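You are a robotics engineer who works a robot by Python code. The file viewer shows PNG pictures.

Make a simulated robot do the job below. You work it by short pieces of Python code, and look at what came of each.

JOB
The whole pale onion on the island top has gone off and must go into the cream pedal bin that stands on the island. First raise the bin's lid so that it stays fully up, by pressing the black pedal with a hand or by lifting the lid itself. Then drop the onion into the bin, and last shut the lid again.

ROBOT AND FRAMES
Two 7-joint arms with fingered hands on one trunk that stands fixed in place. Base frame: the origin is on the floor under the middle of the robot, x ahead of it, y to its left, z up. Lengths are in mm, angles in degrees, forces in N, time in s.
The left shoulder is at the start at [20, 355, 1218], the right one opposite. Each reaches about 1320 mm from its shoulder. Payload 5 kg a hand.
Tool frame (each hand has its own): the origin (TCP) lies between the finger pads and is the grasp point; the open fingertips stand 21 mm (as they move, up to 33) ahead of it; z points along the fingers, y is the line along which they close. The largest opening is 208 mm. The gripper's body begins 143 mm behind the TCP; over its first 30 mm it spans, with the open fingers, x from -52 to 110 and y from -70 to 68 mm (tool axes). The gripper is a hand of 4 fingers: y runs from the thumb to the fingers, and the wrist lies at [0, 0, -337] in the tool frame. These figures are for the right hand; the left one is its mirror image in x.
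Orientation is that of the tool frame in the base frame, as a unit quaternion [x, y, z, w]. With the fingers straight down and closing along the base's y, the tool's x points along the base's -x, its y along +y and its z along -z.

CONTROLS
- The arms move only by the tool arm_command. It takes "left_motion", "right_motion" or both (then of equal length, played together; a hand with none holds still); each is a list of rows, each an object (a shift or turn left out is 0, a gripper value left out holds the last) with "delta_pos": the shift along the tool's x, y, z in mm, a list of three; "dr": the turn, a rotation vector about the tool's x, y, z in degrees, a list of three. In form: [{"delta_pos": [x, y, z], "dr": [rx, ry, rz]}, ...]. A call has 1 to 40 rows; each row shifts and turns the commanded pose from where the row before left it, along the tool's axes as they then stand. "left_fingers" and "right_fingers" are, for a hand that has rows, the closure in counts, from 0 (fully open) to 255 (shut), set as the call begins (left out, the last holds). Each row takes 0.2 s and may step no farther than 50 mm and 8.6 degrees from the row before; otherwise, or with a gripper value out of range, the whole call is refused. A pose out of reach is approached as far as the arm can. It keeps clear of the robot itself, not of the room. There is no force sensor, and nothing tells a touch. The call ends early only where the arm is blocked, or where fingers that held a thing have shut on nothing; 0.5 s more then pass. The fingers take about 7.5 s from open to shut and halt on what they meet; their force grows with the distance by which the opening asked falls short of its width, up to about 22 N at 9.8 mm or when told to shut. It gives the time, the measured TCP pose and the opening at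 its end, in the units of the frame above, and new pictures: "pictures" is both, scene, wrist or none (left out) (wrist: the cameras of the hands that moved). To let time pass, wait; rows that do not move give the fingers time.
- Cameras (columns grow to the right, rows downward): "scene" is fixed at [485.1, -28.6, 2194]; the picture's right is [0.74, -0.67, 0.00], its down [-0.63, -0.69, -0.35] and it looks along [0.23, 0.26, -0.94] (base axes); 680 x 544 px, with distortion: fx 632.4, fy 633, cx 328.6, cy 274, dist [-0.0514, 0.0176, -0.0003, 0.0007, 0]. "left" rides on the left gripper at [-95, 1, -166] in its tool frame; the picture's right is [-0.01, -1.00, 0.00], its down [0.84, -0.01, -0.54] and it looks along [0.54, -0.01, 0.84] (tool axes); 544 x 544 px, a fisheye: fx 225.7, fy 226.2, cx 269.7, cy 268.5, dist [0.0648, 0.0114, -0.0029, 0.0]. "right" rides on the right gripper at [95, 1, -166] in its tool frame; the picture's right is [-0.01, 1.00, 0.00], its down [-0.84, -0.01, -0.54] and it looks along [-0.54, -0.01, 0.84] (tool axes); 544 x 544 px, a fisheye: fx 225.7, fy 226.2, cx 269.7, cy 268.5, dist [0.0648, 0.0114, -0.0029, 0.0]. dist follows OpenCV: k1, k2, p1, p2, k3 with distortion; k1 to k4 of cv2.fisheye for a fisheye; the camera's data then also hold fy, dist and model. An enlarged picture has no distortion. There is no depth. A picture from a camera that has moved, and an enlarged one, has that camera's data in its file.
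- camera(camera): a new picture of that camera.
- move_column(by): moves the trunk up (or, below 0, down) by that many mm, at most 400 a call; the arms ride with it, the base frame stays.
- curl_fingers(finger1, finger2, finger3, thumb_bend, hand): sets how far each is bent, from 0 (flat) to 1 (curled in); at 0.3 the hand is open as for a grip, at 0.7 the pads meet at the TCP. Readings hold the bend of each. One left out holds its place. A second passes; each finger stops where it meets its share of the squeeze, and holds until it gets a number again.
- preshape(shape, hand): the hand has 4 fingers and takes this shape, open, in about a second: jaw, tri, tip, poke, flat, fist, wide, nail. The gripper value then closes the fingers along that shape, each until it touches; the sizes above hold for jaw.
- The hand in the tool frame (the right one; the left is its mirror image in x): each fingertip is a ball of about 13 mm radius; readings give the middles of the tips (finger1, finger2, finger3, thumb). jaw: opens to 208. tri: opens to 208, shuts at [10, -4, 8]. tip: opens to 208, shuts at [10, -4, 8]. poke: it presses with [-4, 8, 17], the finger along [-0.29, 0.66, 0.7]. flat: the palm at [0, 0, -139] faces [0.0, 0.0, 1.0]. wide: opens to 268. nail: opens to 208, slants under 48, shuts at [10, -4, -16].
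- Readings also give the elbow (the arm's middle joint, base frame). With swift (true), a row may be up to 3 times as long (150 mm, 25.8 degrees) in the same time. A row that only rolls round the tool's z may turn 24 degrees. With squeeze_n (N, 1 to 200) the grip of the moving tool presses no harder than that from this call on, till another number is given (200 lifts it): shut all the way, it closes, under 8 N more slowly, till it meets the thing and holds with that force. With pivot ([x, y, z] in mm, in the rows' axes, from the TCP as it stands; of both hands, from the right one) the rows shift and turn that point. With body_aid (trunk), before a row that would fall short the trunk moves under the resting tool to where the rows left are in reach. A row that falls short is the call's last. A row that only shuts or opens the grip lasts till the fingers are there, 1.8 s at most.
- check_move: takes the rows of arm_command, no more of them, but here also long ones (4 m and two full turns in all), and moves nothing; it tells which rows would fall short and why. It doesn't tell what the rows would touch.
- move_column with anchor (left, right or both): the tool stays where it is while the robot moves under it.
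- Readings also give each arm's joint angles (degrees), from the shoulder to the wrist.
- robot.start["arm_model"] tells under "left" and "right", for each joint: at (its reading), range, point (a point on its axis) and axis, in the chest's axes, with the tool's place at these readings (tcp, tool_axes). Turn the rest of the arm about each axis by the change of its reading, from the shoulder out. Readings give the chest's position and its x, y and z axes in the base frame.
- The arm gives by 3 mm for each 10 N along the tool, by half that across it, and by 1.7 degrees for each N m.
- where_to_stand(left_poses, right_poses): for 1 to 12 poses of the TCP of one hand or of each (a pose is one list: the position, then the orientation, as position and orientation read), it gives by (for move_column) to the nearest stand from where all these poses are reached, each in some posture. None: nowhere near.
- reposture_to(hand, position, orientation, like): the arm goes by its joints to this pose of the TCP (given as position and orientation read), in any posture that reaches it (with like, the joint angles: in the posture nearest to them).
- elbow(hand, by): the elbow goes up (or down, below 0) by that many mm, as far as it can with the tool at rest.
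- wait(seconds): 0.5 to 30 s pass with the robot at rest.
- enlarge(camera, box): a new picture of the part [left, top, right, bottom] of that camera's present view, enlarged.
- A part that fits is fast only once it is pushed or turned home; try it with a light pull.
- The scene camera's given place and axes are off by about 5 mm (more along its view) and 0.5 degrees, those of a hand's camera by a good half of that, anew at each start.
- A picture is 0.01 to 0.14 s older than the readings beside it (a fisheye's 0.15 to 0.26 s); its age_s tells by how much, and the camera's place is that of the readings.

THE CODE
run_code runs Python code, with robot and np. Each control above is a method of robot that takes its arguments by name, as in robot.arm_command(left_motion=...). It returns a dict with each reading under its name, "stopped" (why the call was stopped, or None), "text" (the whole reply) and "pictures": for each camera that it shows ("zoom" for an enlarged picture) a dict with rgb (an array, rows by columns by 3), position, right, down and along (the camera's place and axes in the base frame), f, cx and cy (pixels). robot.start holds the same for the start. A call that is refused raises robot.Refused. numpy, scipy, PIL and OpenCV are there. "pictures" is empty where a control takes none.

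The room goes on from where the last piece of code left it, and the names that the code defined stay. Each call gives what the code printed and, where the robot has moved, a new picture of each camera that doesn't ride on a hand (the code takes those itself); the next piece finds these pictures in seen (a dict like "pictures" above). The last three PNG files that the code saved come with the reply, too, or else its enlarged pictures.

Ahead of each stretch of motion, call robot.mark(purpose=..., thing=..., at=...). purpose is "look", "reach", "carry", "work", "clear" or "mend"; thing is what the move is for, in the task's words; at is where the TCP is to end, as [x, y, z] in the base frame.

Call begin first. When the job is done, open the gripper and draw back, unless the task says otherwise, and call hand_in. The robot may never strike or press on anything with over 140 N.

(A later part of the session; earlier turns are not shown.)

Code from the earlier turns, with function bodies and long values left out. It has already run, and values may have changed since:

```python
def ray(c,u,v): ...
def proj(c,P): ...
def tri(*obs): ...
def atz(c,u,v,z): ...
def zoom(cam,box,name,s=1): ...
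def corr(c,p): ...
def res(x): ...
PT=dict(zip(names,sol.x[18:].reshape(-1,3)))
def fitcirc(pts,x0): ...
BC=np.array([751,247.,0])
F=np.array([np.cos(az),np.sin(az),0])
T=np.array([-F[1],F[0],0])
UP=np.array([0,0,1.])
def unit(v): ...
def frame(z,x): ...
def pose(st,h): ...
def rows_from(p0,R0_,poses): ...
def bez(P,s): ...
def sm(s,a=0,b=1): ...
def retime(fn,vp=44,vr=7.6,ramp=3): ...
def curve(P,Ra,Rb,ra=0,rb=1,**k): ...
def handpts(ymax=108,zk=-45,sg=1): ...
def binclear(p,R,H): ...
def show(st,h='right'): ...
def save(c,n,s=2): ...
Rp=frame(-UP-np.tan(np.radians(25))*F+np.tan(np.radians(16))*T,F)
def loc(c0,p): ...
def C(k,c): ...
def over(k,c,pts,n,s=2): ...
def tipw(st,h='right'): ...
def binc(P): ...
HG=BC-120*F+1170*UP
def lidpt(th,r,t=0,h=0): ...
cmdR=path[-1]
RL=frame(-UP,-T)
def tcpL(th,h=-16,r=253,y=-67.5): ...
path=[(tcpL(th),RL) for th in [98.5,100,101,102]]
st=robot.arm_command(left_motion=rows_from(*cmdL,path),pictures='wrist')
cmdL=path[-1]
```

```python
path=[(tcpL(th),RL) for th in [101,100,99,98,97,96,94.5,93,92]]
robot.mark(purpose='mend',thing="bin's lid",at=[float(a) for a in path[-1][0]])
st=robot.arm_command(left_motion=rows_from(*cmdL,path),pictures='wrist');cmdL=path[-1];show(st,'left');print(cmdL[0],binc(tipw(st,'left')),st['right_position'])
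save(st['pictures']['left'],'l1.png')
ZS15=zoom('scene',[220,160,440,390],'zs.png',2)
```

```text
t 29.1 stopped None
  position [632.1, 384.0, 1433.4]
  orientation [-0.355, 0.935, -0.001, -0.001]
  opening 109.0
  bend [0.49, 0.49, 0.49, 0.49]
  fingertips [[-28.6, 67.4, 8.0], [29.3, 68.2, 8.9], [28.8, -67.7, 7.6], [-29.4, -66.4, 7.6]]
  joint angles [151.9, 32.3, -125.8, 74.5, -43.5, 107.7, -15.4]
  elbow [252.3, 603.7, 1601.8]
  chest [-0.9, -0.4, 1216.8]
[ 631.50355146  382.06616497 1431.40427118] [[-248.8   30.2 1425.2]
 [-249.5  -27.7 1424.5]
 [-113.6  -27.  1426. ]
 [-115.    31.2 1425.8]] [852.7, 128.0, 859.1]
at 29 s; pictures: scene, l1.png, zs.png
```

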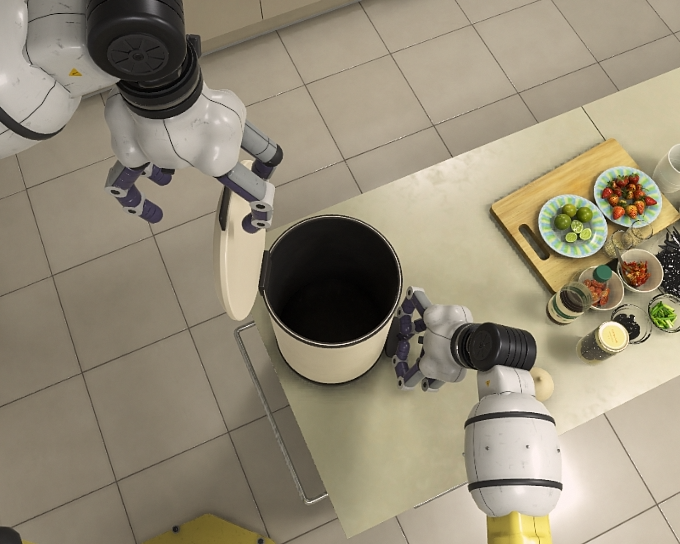

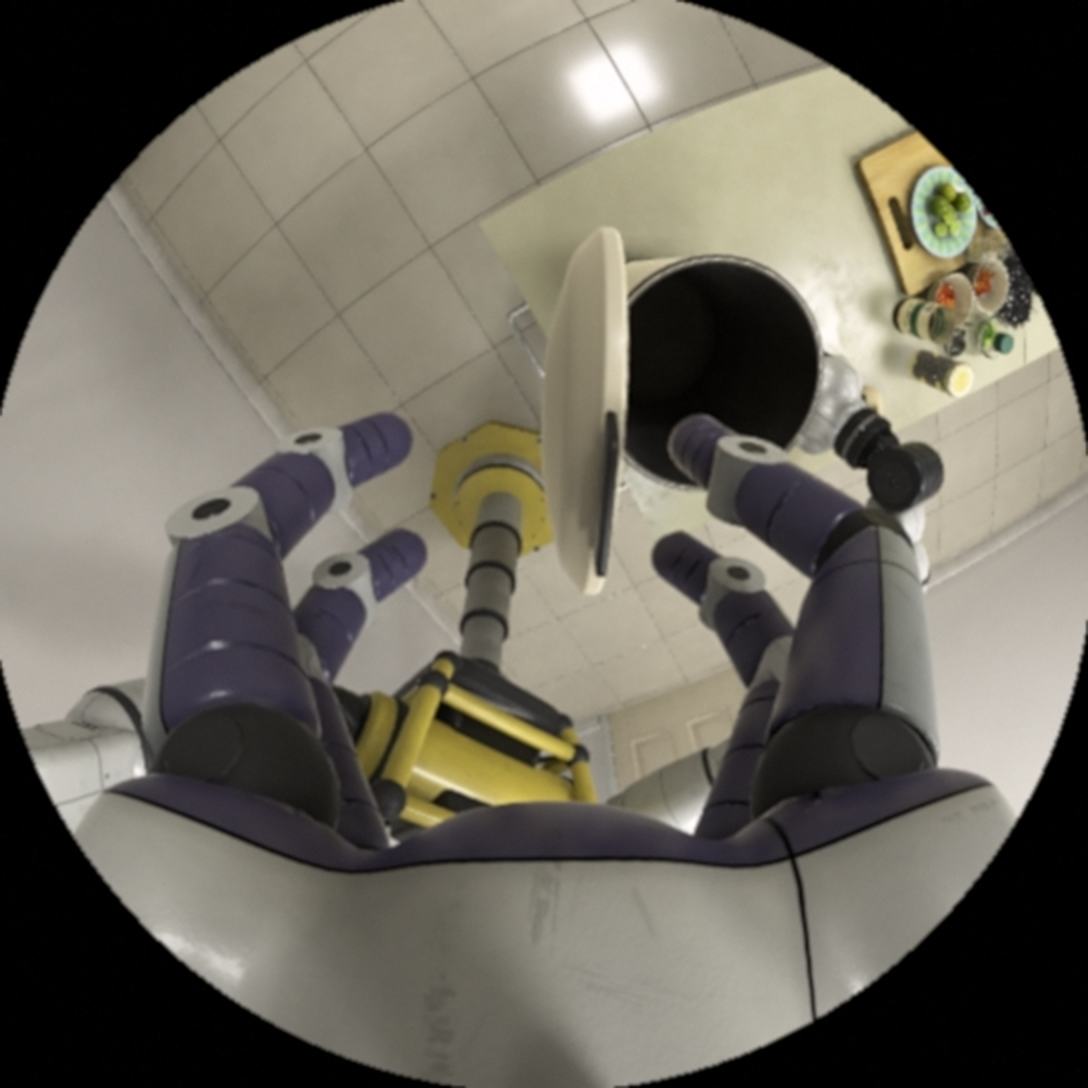

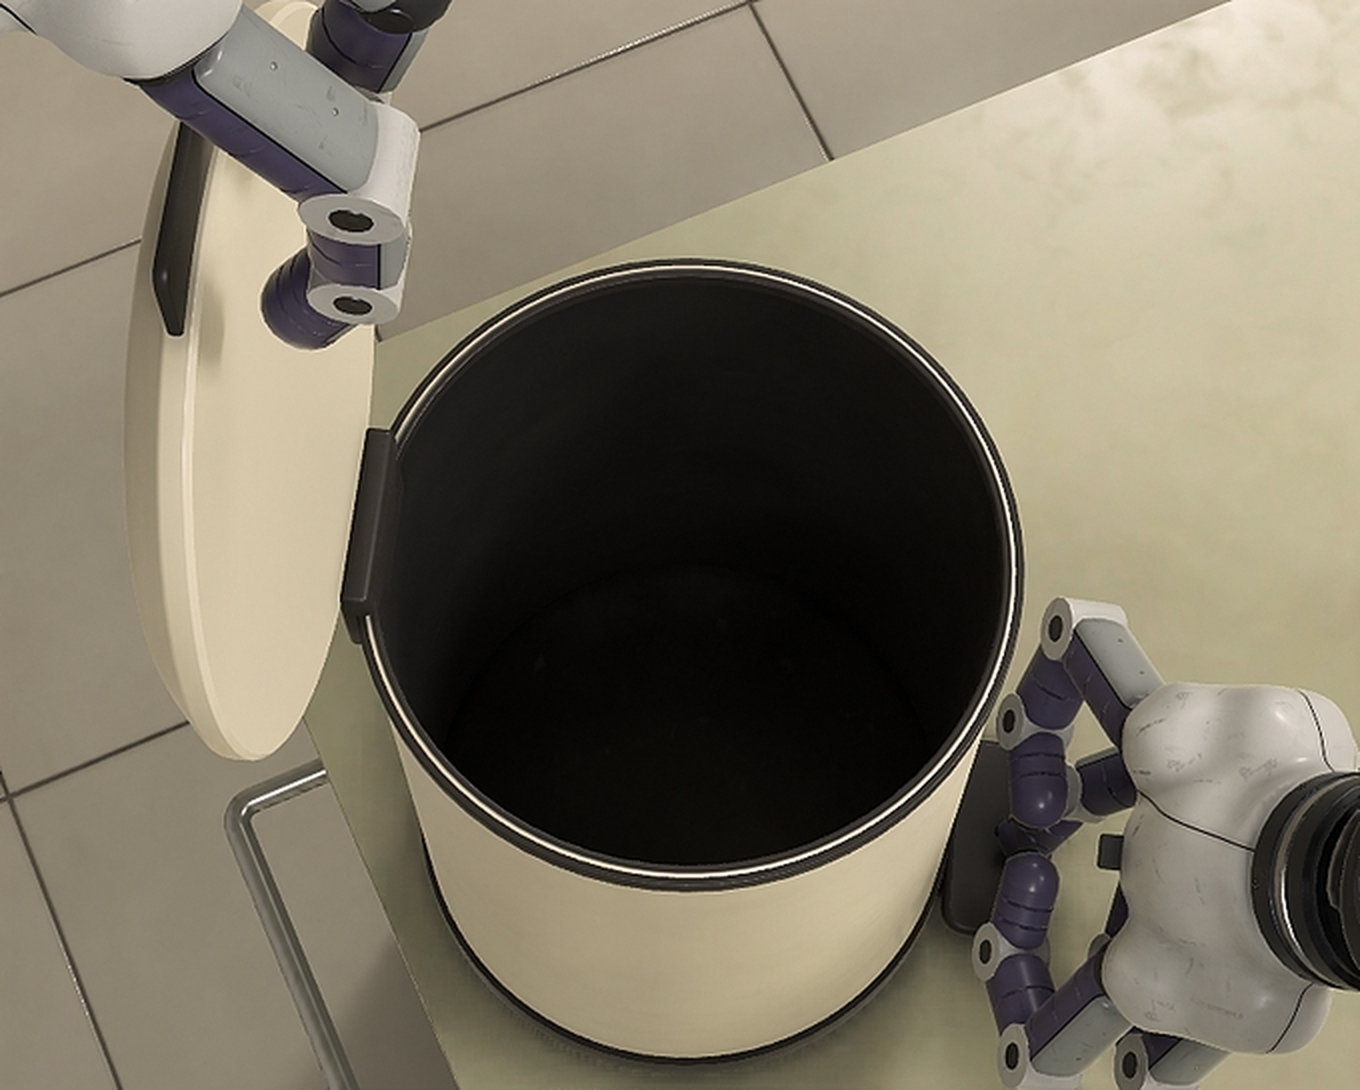

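```python
ON=np.array([993,-136,846.])
a=np.radians(-20);xd=np.array([np.cos(a),np.sin(a),0])
Rg=frame(-UP+np.tan(np.radians(10))*unit([1,-0.1,0]),xd)
Ppre=ON-Rg.apply([0,0,105])
p=cmdR[0]
path=[(p+10*UP,Rp),(p+26*UP,Rp)]+curve([p+26*UP,p+110*UP+10*F,Ppre+[-60,100,25],Ppre],Rp,Rg,0.15,1,ramp=2)
rows=rows_from(*cmdR,path);print(len(rows),[binclear(p,R,handpts()) for p,R in path])
ck=robot.check_move(right_motion=rows+rows_from(Ppre,Rg,[(ON,Rg)]));print(ck['text'])
if 'every row is in reach' in ck['text']:
    robot.mark(purpose='reach',thing='onion',at=[float(a) for a in ON])
    st=robot.arm_command(right_motion=rows);cmdR=path[-1]
    if st['stopped'] is None: st=robot.preshape(shape='jaw',hand='right')
    show(st);print(cmdR[0])
    R2=robot.camera(camera='right')['pictures']['right'];save(R2,'r1.png')
    u,v=proj(R2,ON)[0]
    ZR7=zoom('right',[int(u-60),int(v-60),int(u+60),int(v+60)],'zr.png',2)
    over('r',ZR7,[ON,PT['oniontip']],'zr.png')
```

```text
12 [(7, 78), (7, 72), (10, 70), (25, 68), (46, 75), (69, 82), (88, 95), (112, 109), (139, 124), (165, 144), (189, 165), (201, 176)]
every row is in reach
right fingertips at the last pose, as now bent (base frame): [[1005.0, -163.0, 902.0], [952.0, -143.0, 892.0], [964.0, -109.0, 893.0], [995.0, -137.0, 837.0]]
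t 32.9 stopped None
  position [974.2, -134.7, 947.9]
  orientation [0.981, -0.174, 0.09, -0.006]
  opening 201.7
  bend [0.31, 0.31, 0.31, 0.32]
  fingertips [[28.6, 113.2, 9.2], [-28.9, 113.7, 9.1], [-29.5, -114.1, 9.1], [27.0, -109.9, 11.2]]
  joint angles [100.3, 7.9, -106.1, 48.0, -79.8, 78.9, -30.8]
  elbow [522.8, -391.6, 1300.9]
  chest [0.5, -0.6, 1218.0]
[ 974.85742855 -134.18574285  949.40481407]
at 33 s; pictures: scene, r1.png, zr.png
```

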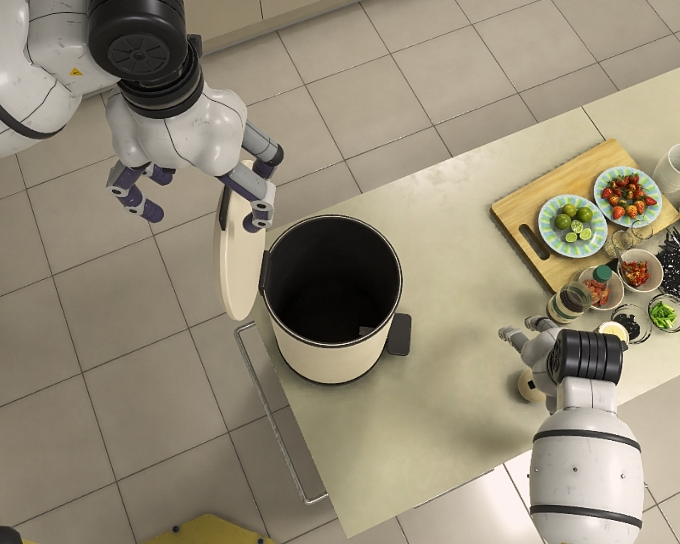

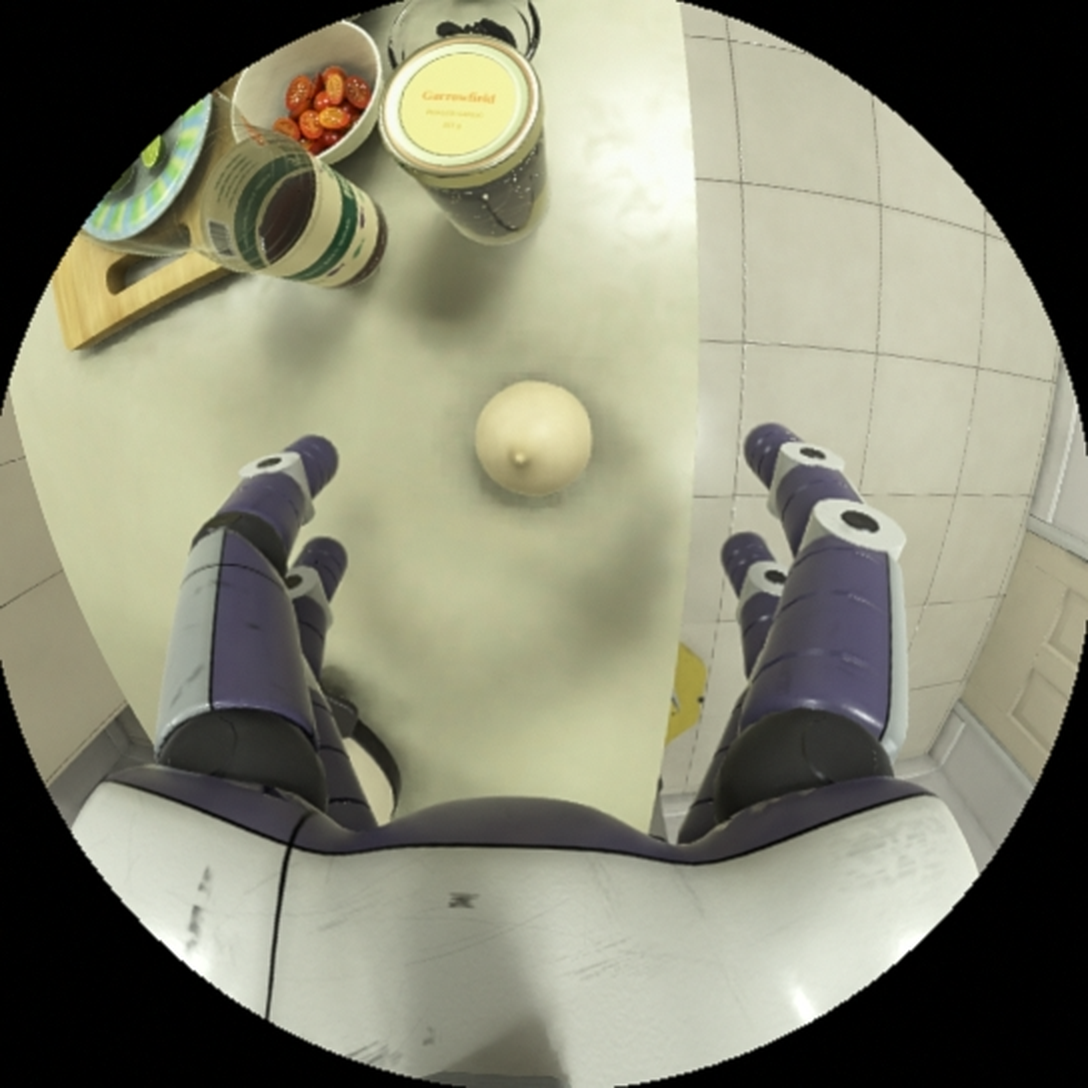

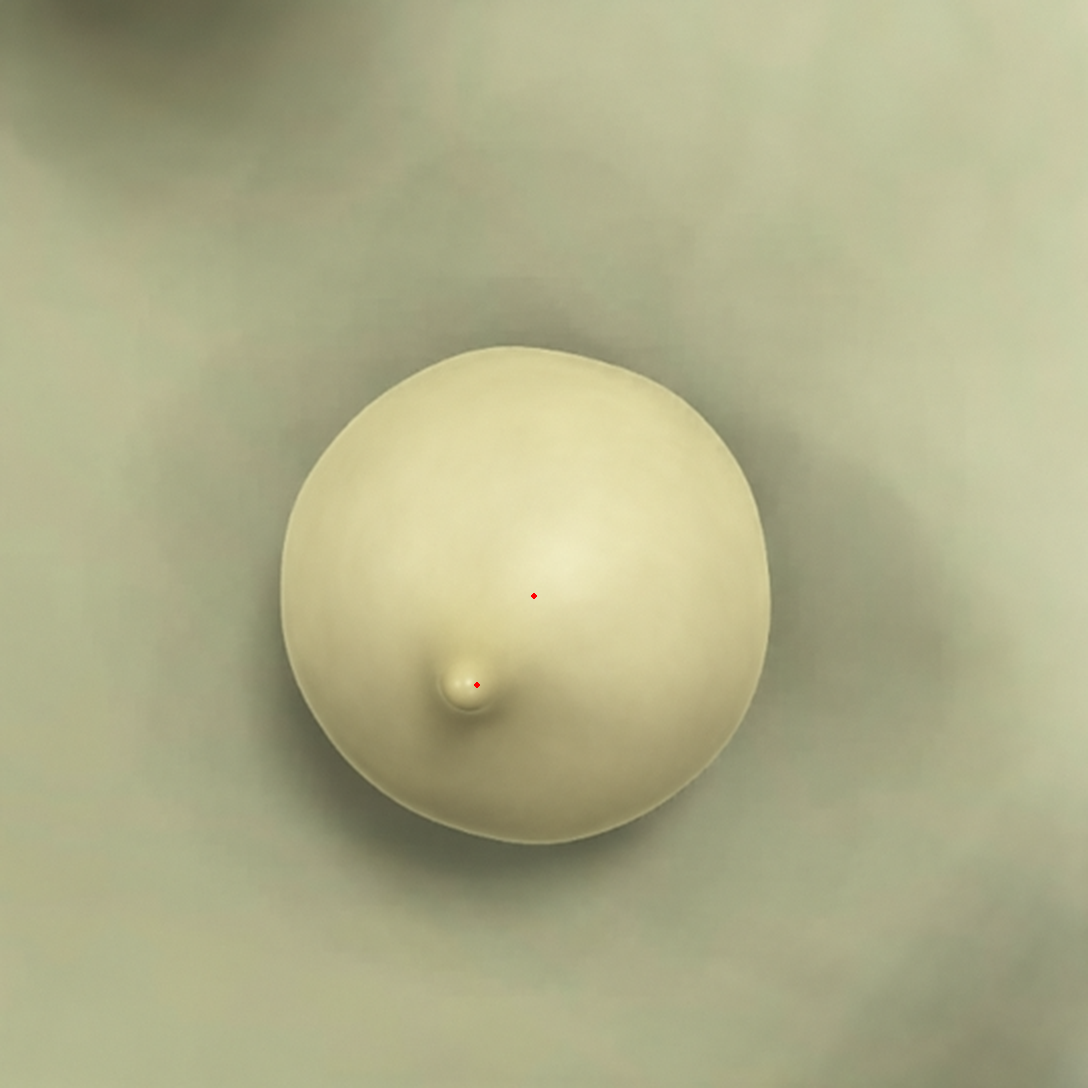

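```python
Pg=np.array([992.7,-135,850.])
path=curve([cmdR[0],Pg],Rg,Rg,vp=14)
robot.mark(purpose='reach',thing='onion',at=[float(a) for a in Pg])
st=robot.arm_command(right_motion=rows_from(*cmdR,path),right_fingers=130);cmdR=path[-1];show(st)
Z={'delta_pos':[0,0,0],'dr':[0,0,0]}
if st['stopped'] is None:
    st=robot.arm_command(right_motion=[Z,Z],right_fingers=255,squeeze_n=16,pictures='wrist');show(st)
    print(tipw(st).round(1))
    save(st['pictures']['right'],'r1.png')
```

```text
t 35.5 stopped None
  position [992.1, -136.5, 850.5]
  orientation [0.981, -0.174, 0.086, -0.004]
  opening 99.2
  bend [0.52, 0.52, 0.52, 0.5]
  fingertips [[29.3, 61.1, 8.0], [-28.4, 60.5, 8.5], [-29.1, -61.3, 8.6], [28.8, -64.0, 7.9]]
  joint angles [93.7, 5.1, -107.1, 41.4, -81.8, 74.5, -33.7]
  elbow [531.7, -365.2, 1244.5]
  chest [0.4, -0.6, 1218.0]
t 38.4 stopped None
  position [992.3, -135.8, 849.2]
  orientation [0.981, -0.174, 0.086, -0.004]
  opening 45.9
  bend [0.61, 0.61, 0.62, 0.62]
  fingertips [[29.7, 36.4, 8.1], [-29.2, 36.3, 6.7], [-29.3, -34.8, 8.0], [29.7, -32.0, 8.2]]
  joint angles [93.6, 5.1, -107.1, 41.4, -81.9, 74.4, -33.7]
  elbow [527.3, -365.5, 1237.5]
  chest [0.5, -0.6, 1217.9]
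[[1008.7 -180.3  844.8]
 [ 954.1 -160.1  836.3]
 [ 978.4  -93.3  837.7]
 [1032.1 -116.1  847.3]]
at 38 s; pictures: scene, r1.png
```

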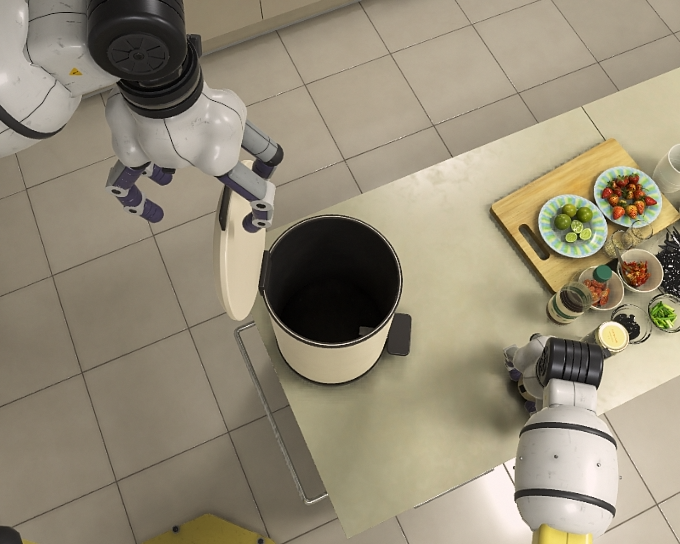

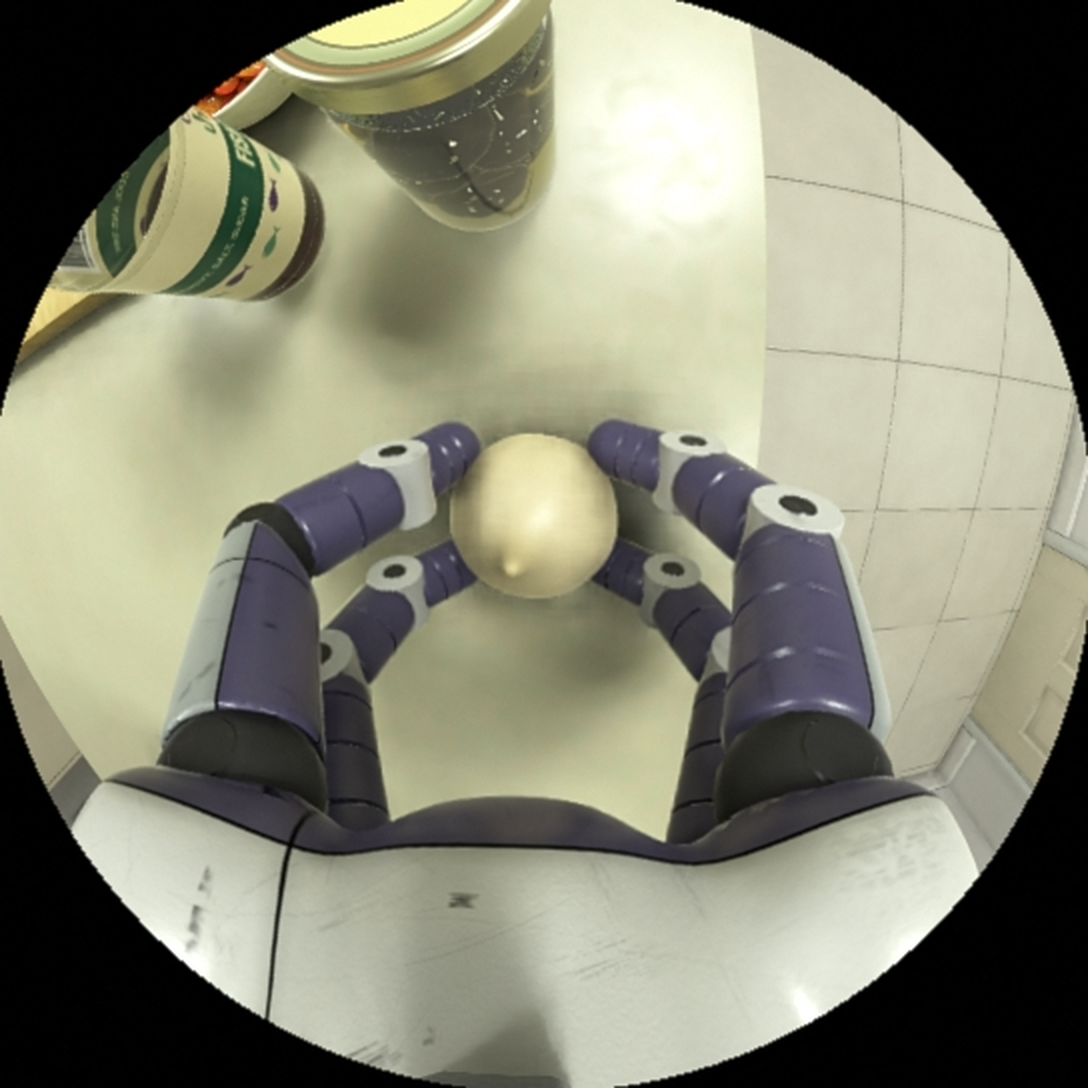

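```python
BC=BC-4*F; HG=HG-4*F
Rd=frame(-UP-np.tan(np.radians(14))*F+np.tan(np.radians(11))*T,F)
Pd=BC+5*F+1180*UP
path=curve([Pg,Pg+[-15,0,330],BC+230*F-40*T+1330*UP,Pd+30*F+130*UP,Pd],Rg,Rd,0.1,0.85,vp=42)
H=np.vstack([handpts(105,-45),[[x,y,z] for x in(-42,42) for y in(-48,48) for z in(21,)],[[0,0,42]]])
def rimclear(p,R):
    W=p+R.apply(H);r=np.abs(np.hypot(*(W[:,:2]-BC[:2]).T)-118)-6;h=np.maximum(W[:,2]-1170,0);return round(np.hypot(np.maximum(r,0),h).min())
print(len(path),[rimclear(*a) for a in path]);print(binc([p for p,_ in path]).tolist())
HLw=cmdL[0]+RL.apply(np.vstack([handpts(115,-45,-1),[[0,-80,21]]]))
print('hand gap',np.linalg.norm((Pd+Rd.apply(H))[:,None]-HLw[None],axis=2).min())
rows=rows_from(*cmdR,path)
ck=robot.check_move(right_motion=rows);print(ck['text'])
if 'every row is in reach' in ck['text'] and min(rimclear(*a) for a in path)>15:
    robot.mark(purpose='carry',thing='onion',at=[float(a) for a in Pd])
    st=robot.arm_command(right_motion=rows,pictures='wrist');cmdR=path[-1];show(st)
    save(st['pictures']['right'],'r1.png')
    save(robot.camera(camera='left')['pictures']['left'],'l1.png')
```

```text
21 [215, 214, 210, 203, 199, 188, 175, 163, 146, 135, 123, 100, 86, 84, 65, 60, 53, 39, 43, 33, 21]
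[[449.8, -72.5, 861.7], [448.3, -73.1, 885.1], [444.5, -73.6, 920.1], [437.5, -73.7, 960.6], [427.5, -73.0, 1000.4], [414.5, -71.6, 1039.4], [398.2, -69.4, 1077.0], [378.6, -66.4, 1112.9], [355.6, -62.7, 1146.7], [329.2, -58.1, 1177.8], [299.6, -52.7, 1205.7], [266.8, -46.6, 1229.7], [231.3, -39.9, 1249.2], [193.4, -32.7, 1263.2], [153.8, -25.1, 1270.8], [113.6, -17.5, 1270.5], [74.5, -10.3, 1260.7], [40.0, -4.4, 1239.6], [17.8, -1.1, 1212.6], [8.2, -0.1, 1191.3], [5.0, 0.0, 1180.0]]
hand gap 68.90998842315928
right hand would fall short: row 15 (row 15: the arm would meet the robot's body; short by 27.0 mm and 2.0 degrees; another posture of the arm reaches the last pose; with body_aid the robot looks for a place from which the rows are in reach)
right fingertips at the last pose, as now bent (base frame): [[745.0, 205.0, 1157.0], [706.0, 245.0, 1171.0], [758.0, 291.0, 1184.0], [796.0, 248.0, 1170.0]]
at 38 s; pictures: scene
```

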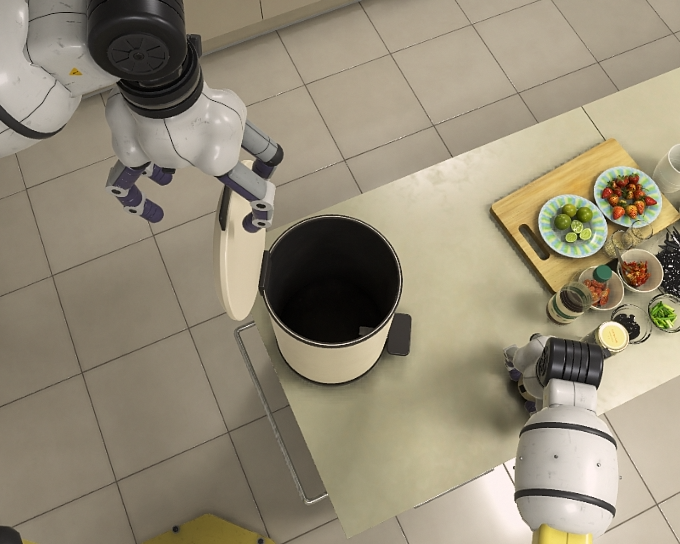

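```python
cands={}
for tf,tt,xa,tm in [(18,16,-48.5,-120),(22,16,-60,-120),(22,20,-65,-140),(28,20,-60,-140),(18,20,-65,-160)]:
    a=np.radians(xa)
    Rd=frame(-UP-np.tan(np.radians(tf))*F+np.tan(np.radians(tt))*T,[np.cos(a),np.sin(a),0])
    Pd=BC+3*F+1196*UP
    path=curve([Pg,Pg+[-25,0,300],BC+210*F+tm*T+1330*UP,Pd+25*F-15*T+110*UP,Pd],Rg,Rd,0.1,0.7,vp=42)
    ck=robot.check_move(right_motion=rows_from(*cmdR,path))
    print((tf,tt,xa,tm),len(path),[rimclear(*a) for a in path][-9:],round(np.linalg.norm((Pd+Rd.apply(H))[:,None]-HLw[None],axis=2).min()),ck['text'].split('\n')[0])
    cands[(tf,tt,xa,tm)]=path
```

```text
(18, 16, -48.5, -120) 21 [84, 78, 62, 62, 51, 41, 47, 35, 24] 85 every row is in reach
(22, 16, -60, -120) 21 [88, 77, 62, 64, 51, 42, 49, 37, 26] 104 every row is in reach
(22, 20, -65, -140) 21 [92, 78, 63, 64, 48, 42, 51, 32, 21] 106 every row is in reach
(28, 20, -60, -140) 21 [93, 76, 63, 62, 46, 41, 47, 25, 14] 133 every row is in reach
(18, 20, -65, -160) 21 [92, 80, 63, 63, 49, 41, 49, 34, 22] 89 every row is in reach
at 38 s; pictures: scene
```

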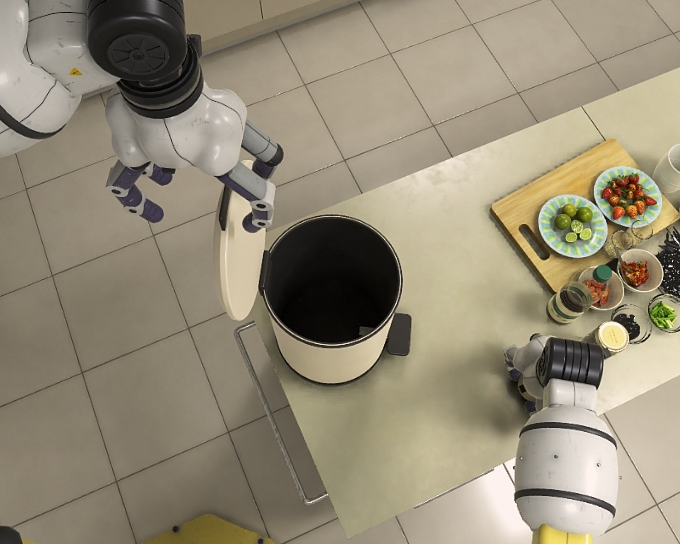

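```python
path=cands[(22,16,-60,-120)];Pd,Rd=path[-1]
robot.mark(purpose='carry',thing='onion',at=[float(a) for a in Pd])
st=robot.arm_command(right_motion=rows_from(*cmdR,path),pictures='wrist');cmdR=path[-1];show(st);print(Pd)
save(st['pictures']['right'],'r1.png')
save(robot.camera(camera='left')['pictures']['left'],'l1.png')
```

```text
t 43.1 stopped None
  position [750.2, 248.5, 1195.1]
  orientation [0.853, -0.469, -0.13, -0.186]
  opening 45.8
  bend [0.61, 0.61, 0.62, 0.62]
  fingertips [[29.7, 36.4, 8.1], [-28.7, 36.3, 8.2], [-29.3, -34.8, 8.0], [29.7, -32.0, 8.2]]
  joint angles [111.5, -5.4, -92.1, 50.9, -54.4, 79.6, 25.2]
  elbow [487.7, -270.4, 1402.2]
  chest [0.8, -0.6, 1217.4]
[ 750.33737995  247.74895572 1196.        ]
at 43 s; pictures: scene, r1.png, l1.png
```

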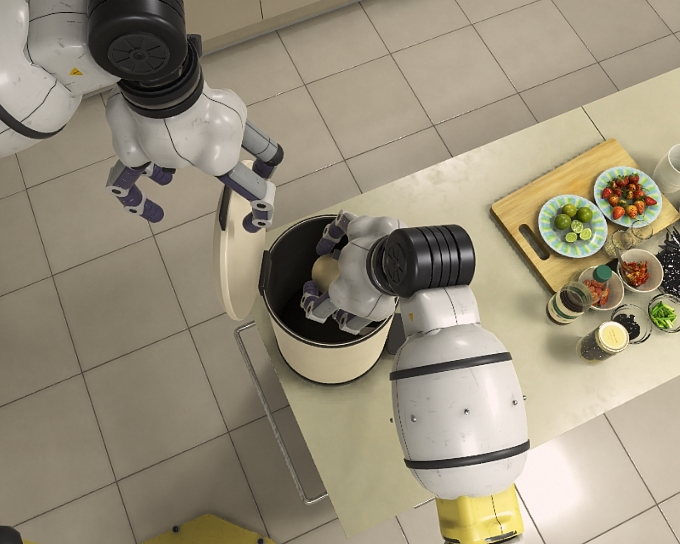

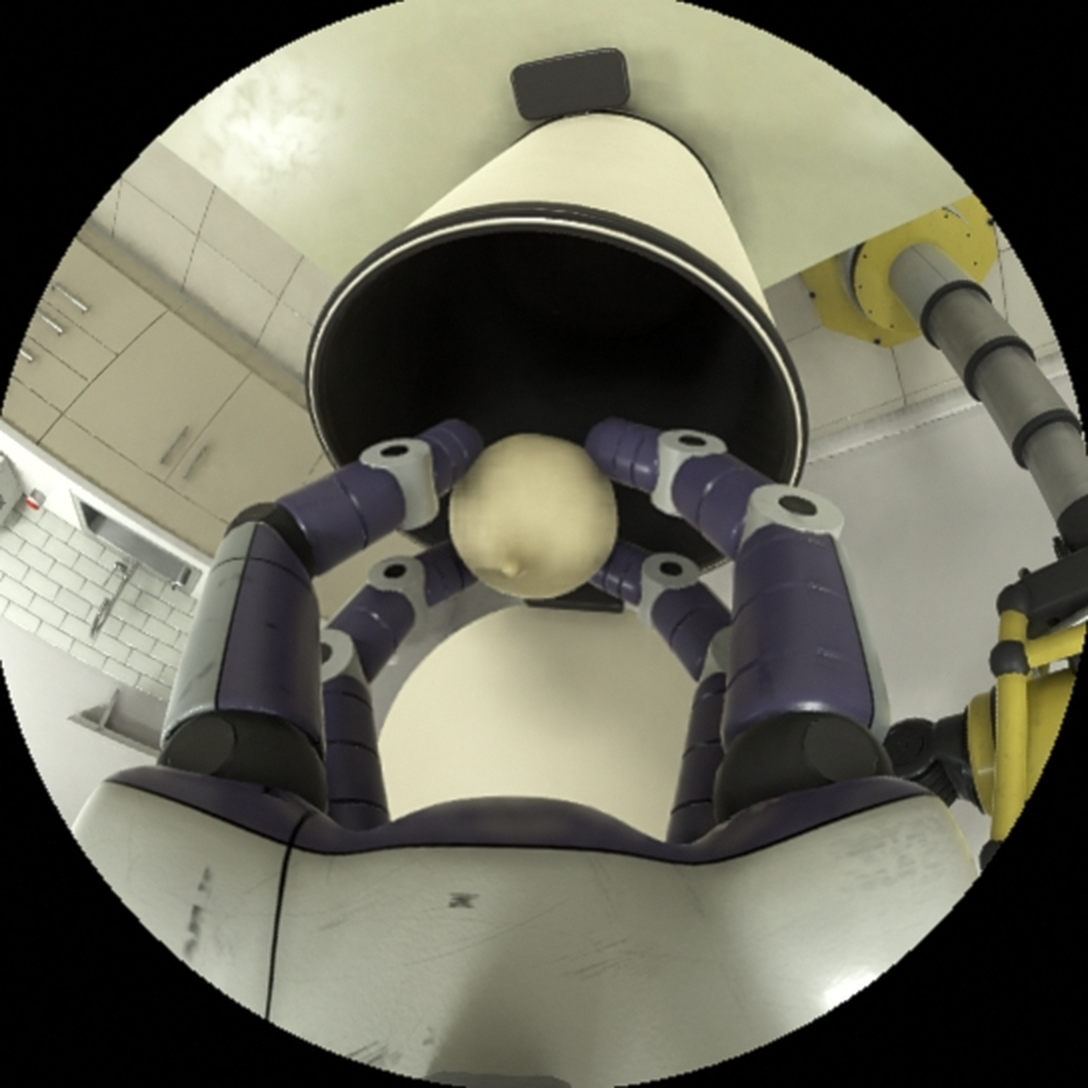

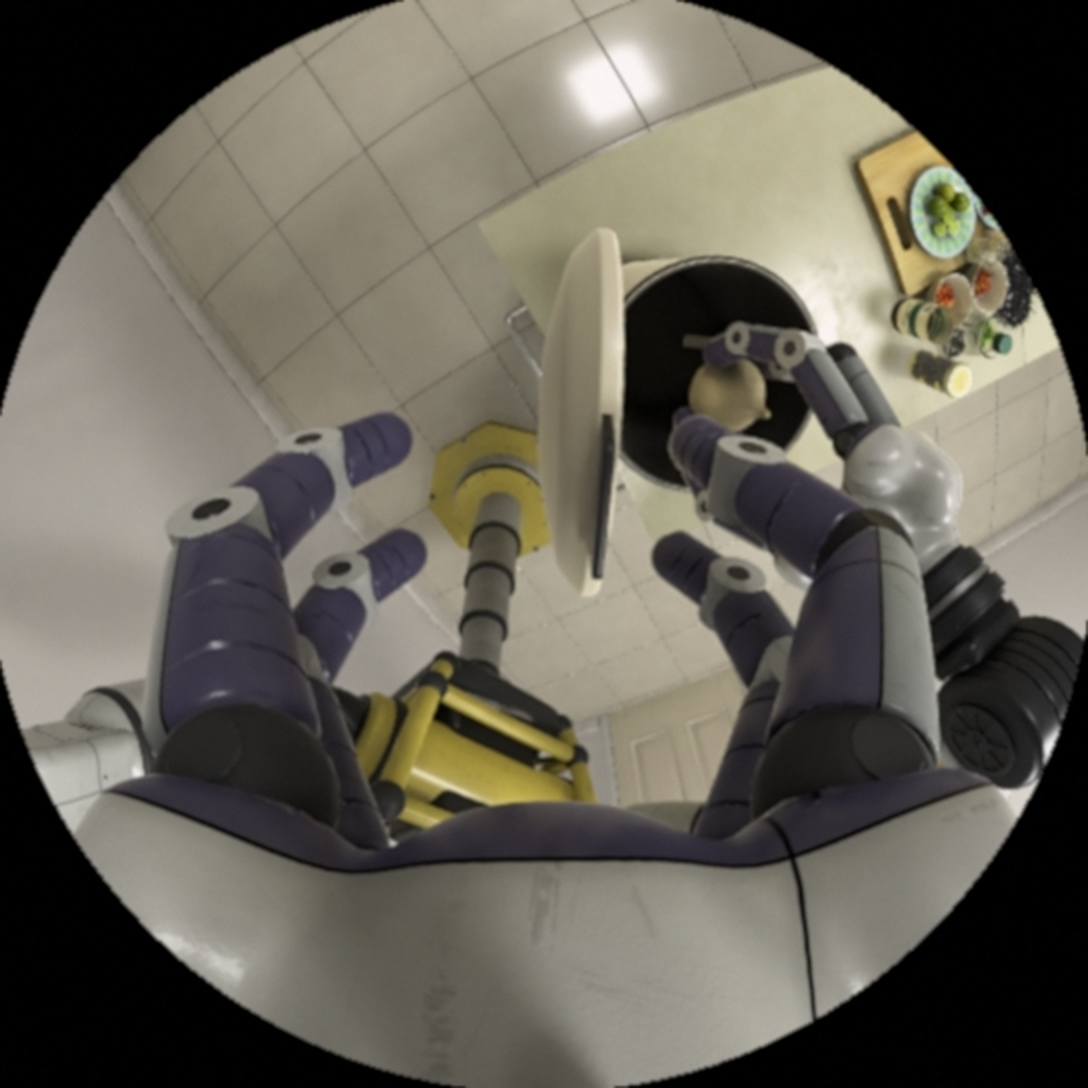

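```python
Pout=BC+260*F-250*T+1340*UP
Ro=frame(-UP-np.tan(np.radians(12))*F+np.tan(np.radians(16))*T,[np.cos(np.radians(-60)),np.sin(np.radians(-60)),0])
path=curve([Pd,Pd+30*F-35*T+120*UP,Pout],Rd,Rd,vp=42)
rows=rows_from(*cmdR,path)
ck=robot.check_move(right_motion=rows);print(ck['text'],[rimclear(*a) for a in path])
if 'every row is in reach' in ck['text']:
    robot.mark(purpose='clear',thing='onion',at=[float(a) for a in Pout])
    st=robot.arm_command(right_motion=[Z],right_fingers=135,pictures='wrist');show(st)
    save(st['pictures']['right'],'r1.png')
    if st['right_opening']>75:
        st=robot.arm_command(right_motion=rows,right_fingers=0);cmdR=path[-1];show(st)
    ZS16=zoom('scene',[220,160,440,390],'zs.png',2)
    save(robot.camera(camera='left')['pictures']['left'],'l1.png')
```

```text
every row is in reach
right fingertips at the last pose, as now bent (base frame): [[718.0, -147.0, 1313.0], [688.0, -103.0, 1336.0], [748.0, -68.0, 1350.0], [776.0, -114.0, 1326.0]] [36, 46, 41, 56, 80, 95, 112, 137, 166, 198, 223, 239, 247]
t 44.3 stopped None
  position [750.2, 248.3, 1195.4]
  orientation [0.854, -0.469, -0.131, -0.186]
  opening 99.1
  bend [0.51, 0.51, 0.51, 0.51]
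  fingertips [[28.7, 62.8, 8.3], [-29.8, 63.1, 7.5], [-28.2, -61.2, 8.7], [29.3, -62.1, 7.2]]
  joint angles [111.5, -5.3, -92.1, 50.9, -54.4, 79.5, 25.1]
  elbow [489.6, -270.0, 1400.4]
  chest [0.7, -0.6, 1217.4]
t 48.0 stopped None
  position [735.0, -111.2, 1339.2]
  orientation [0.853, -0.469, -0.131, -0.189]
  opening 207.6
  bend [0.3, 0.3, 0.3, 0.3]
  fingertips [[29.1, 116.8, 7.8], [-29.4, 117.4, 8.0], [-29.2, -117.2, 7.9], [29.3, -117.3, 8.2]]
  joint angles [118.8, 26.8, -87.7, 69.4, -50.5, 94.2, 19.4]
  elbow [431.1, -554.2, 1444.9]
  chest [0.8, -0.6, 1217.8]
at 48 s; pictures: scene, r1.png, zs.png, l1.png
```

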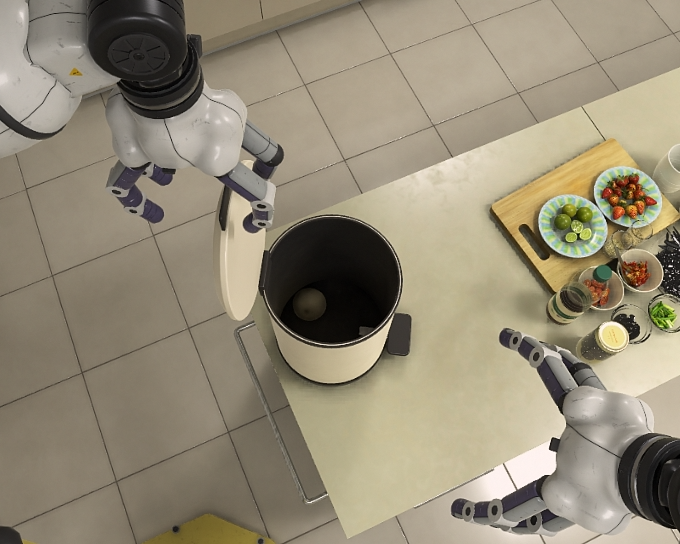

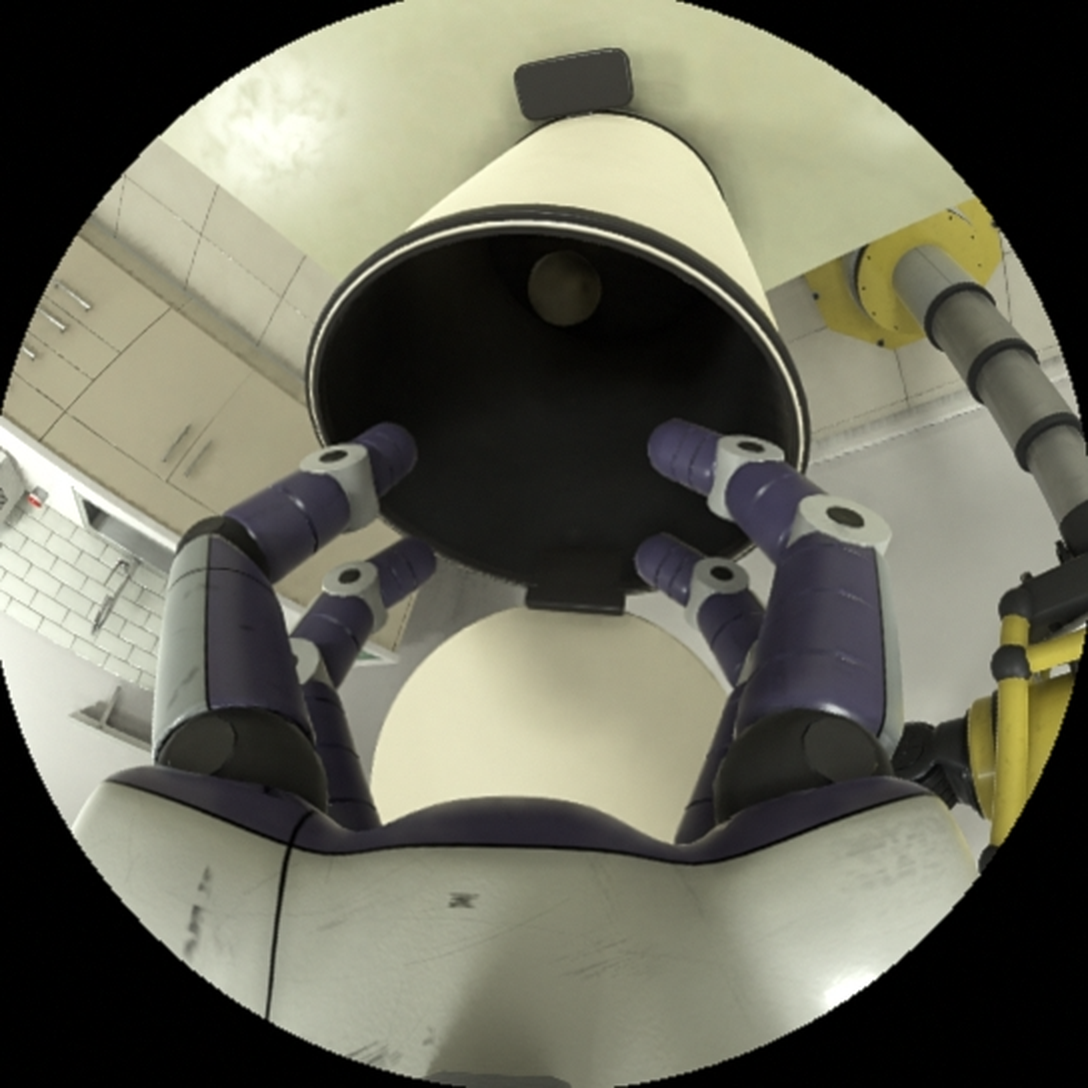

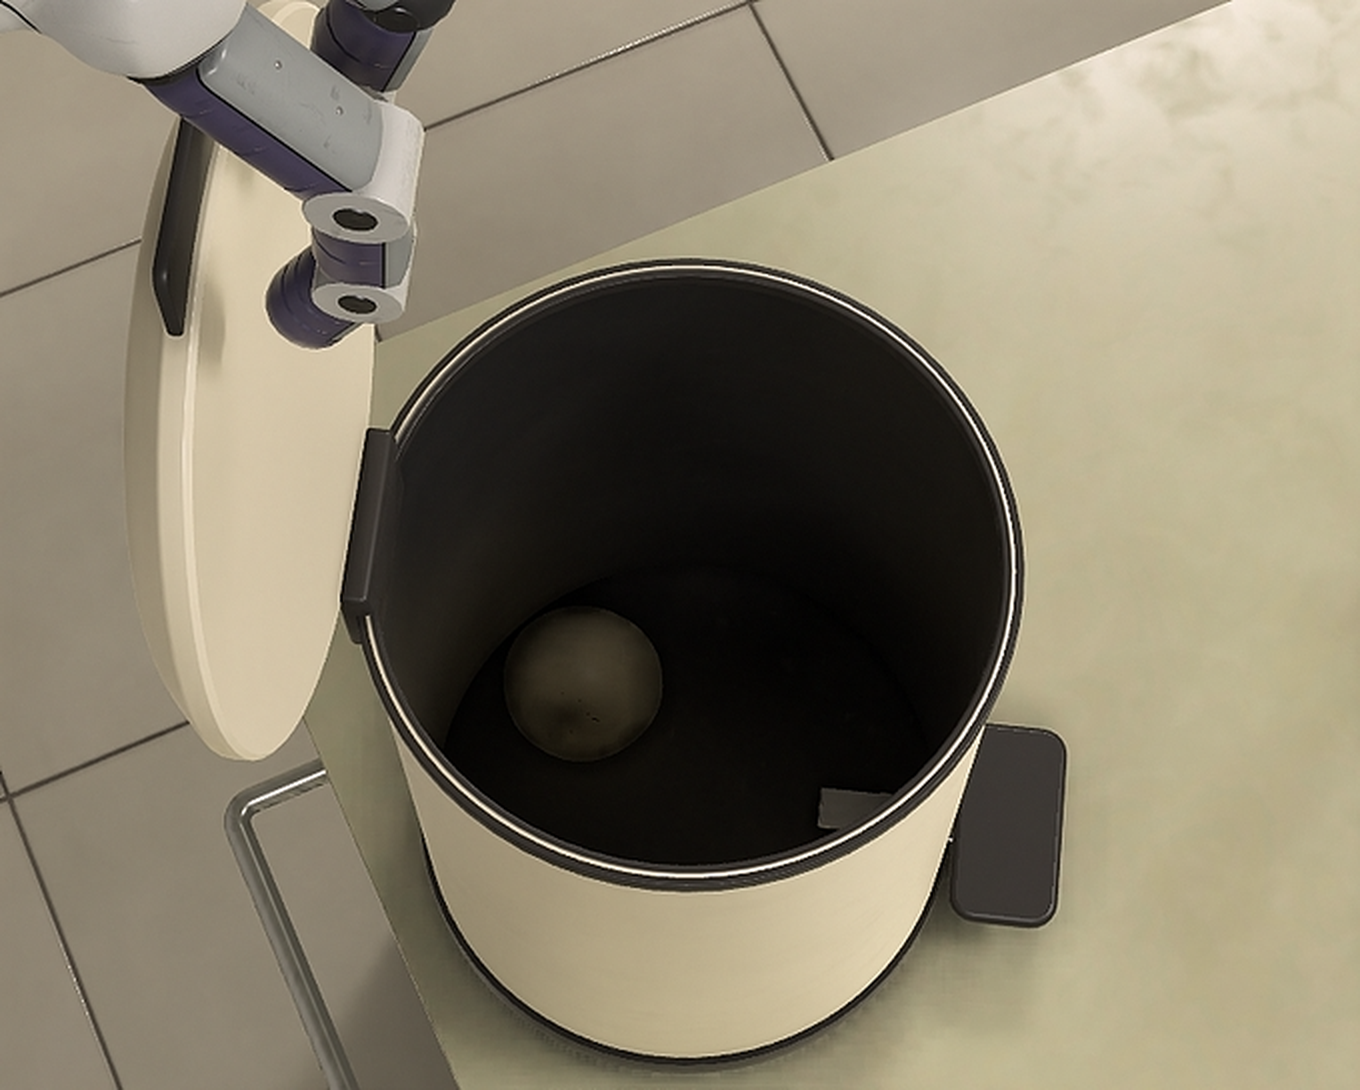

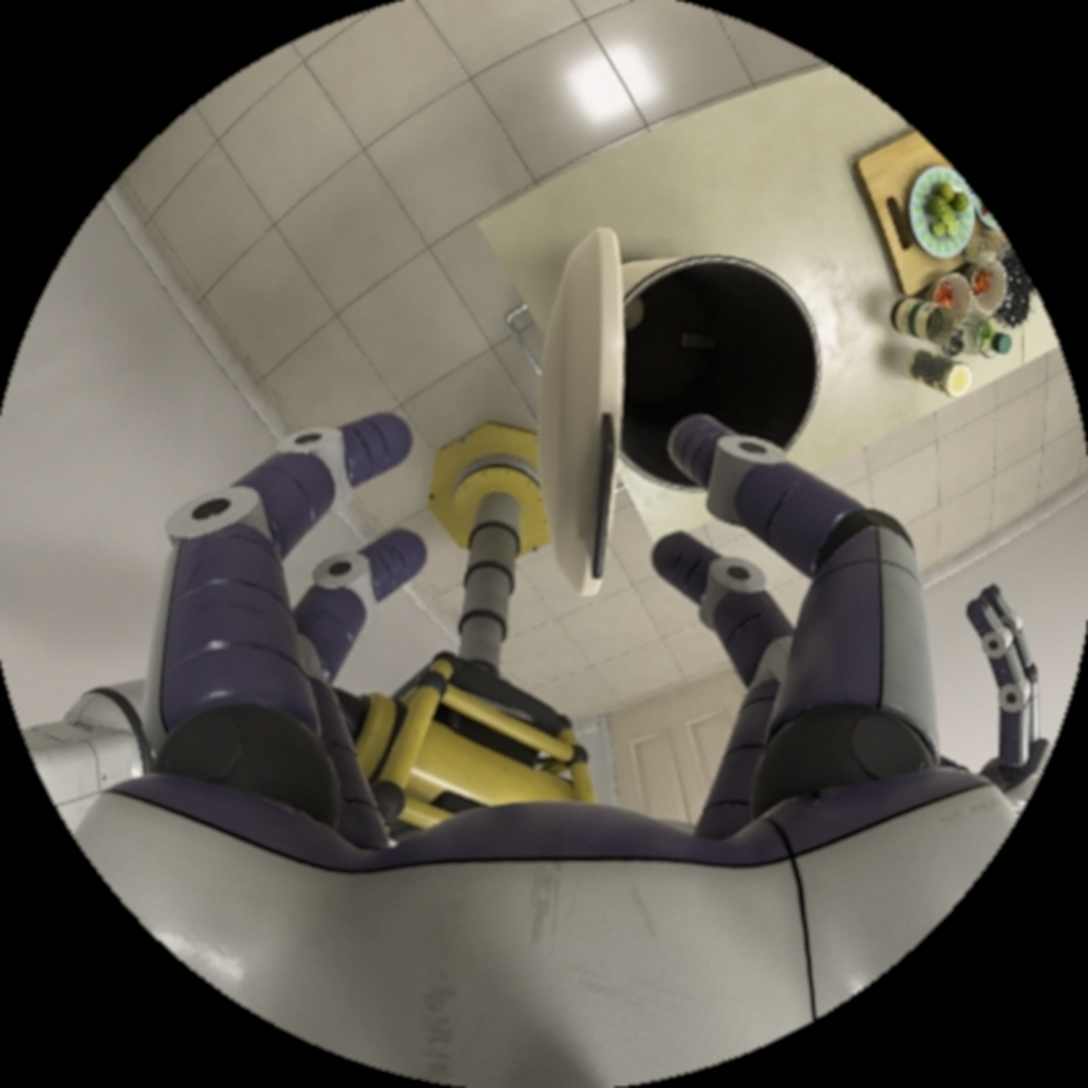

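```python
def tcpB(th): return tcpL(th,h=16,r=253,y=67.5)
a=tcpB(100);p=cmdL[0];print(binc([p,a]))
path=[(p+(a-p)*s,RL) for s in(.15,.4,.65,.85,1)]+[(tcpB(th),RL) for th in [98,96,93.5,90.5,87,83.5,80,76.5,73,70]]
rows=rows_from(*cmdL,path)
ck=robot.check_move(left_motion=rows);print(ck['text'])
if 'every row is in reach' in ck['text']:
    robot.mark(purpose='work',thing="bin's lid",at=[float(a) for a in path[-1][0]])
    st=robot.arm_command(left_motion=rows,pictures='wrist');cmdL=path[-1];show(st,'left');print(cmdL[0])
    save(st['pictures']['left'],'l1.png')
```

```text
[[-176.3    0.  1431.4]
 [-112.2   -0.  1424.4]]
every row is in reach
left fingertips at the last pose, as now bent (base frame): [[738.0, 308.0, 1413.0], [694.0, 269.0, 1413.0], [784.0, 168.0, 1413.0], [827.0, 207.0, 1413.0]]
t 51.4 stopped None
  position [763.1, 238.2, 1420.3]
  orientation [-0.355, 0.935, 0.002, -0.003]
  opening 109.4
  bend [0.49, 0.49, 0.49, 0.49]
  fingertips [[-28.6, 67.4, 8.0], [29.3, 68.2, 8.9], [28.8, -67.7, 7.6], [-29.4, -66.4, 7.6]]
  joint angles [138.4, 11.8, -123.5, 47.6, -42.1, 108.8, -19.0]
  elbow [370.5, 429.3, 1582.7]
  chest [-0.1, 0.1, 1218.3]
[ 760.93665974  235.76864928 1421.21455535]
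at 52 s; pictures: scene, l1.png
```

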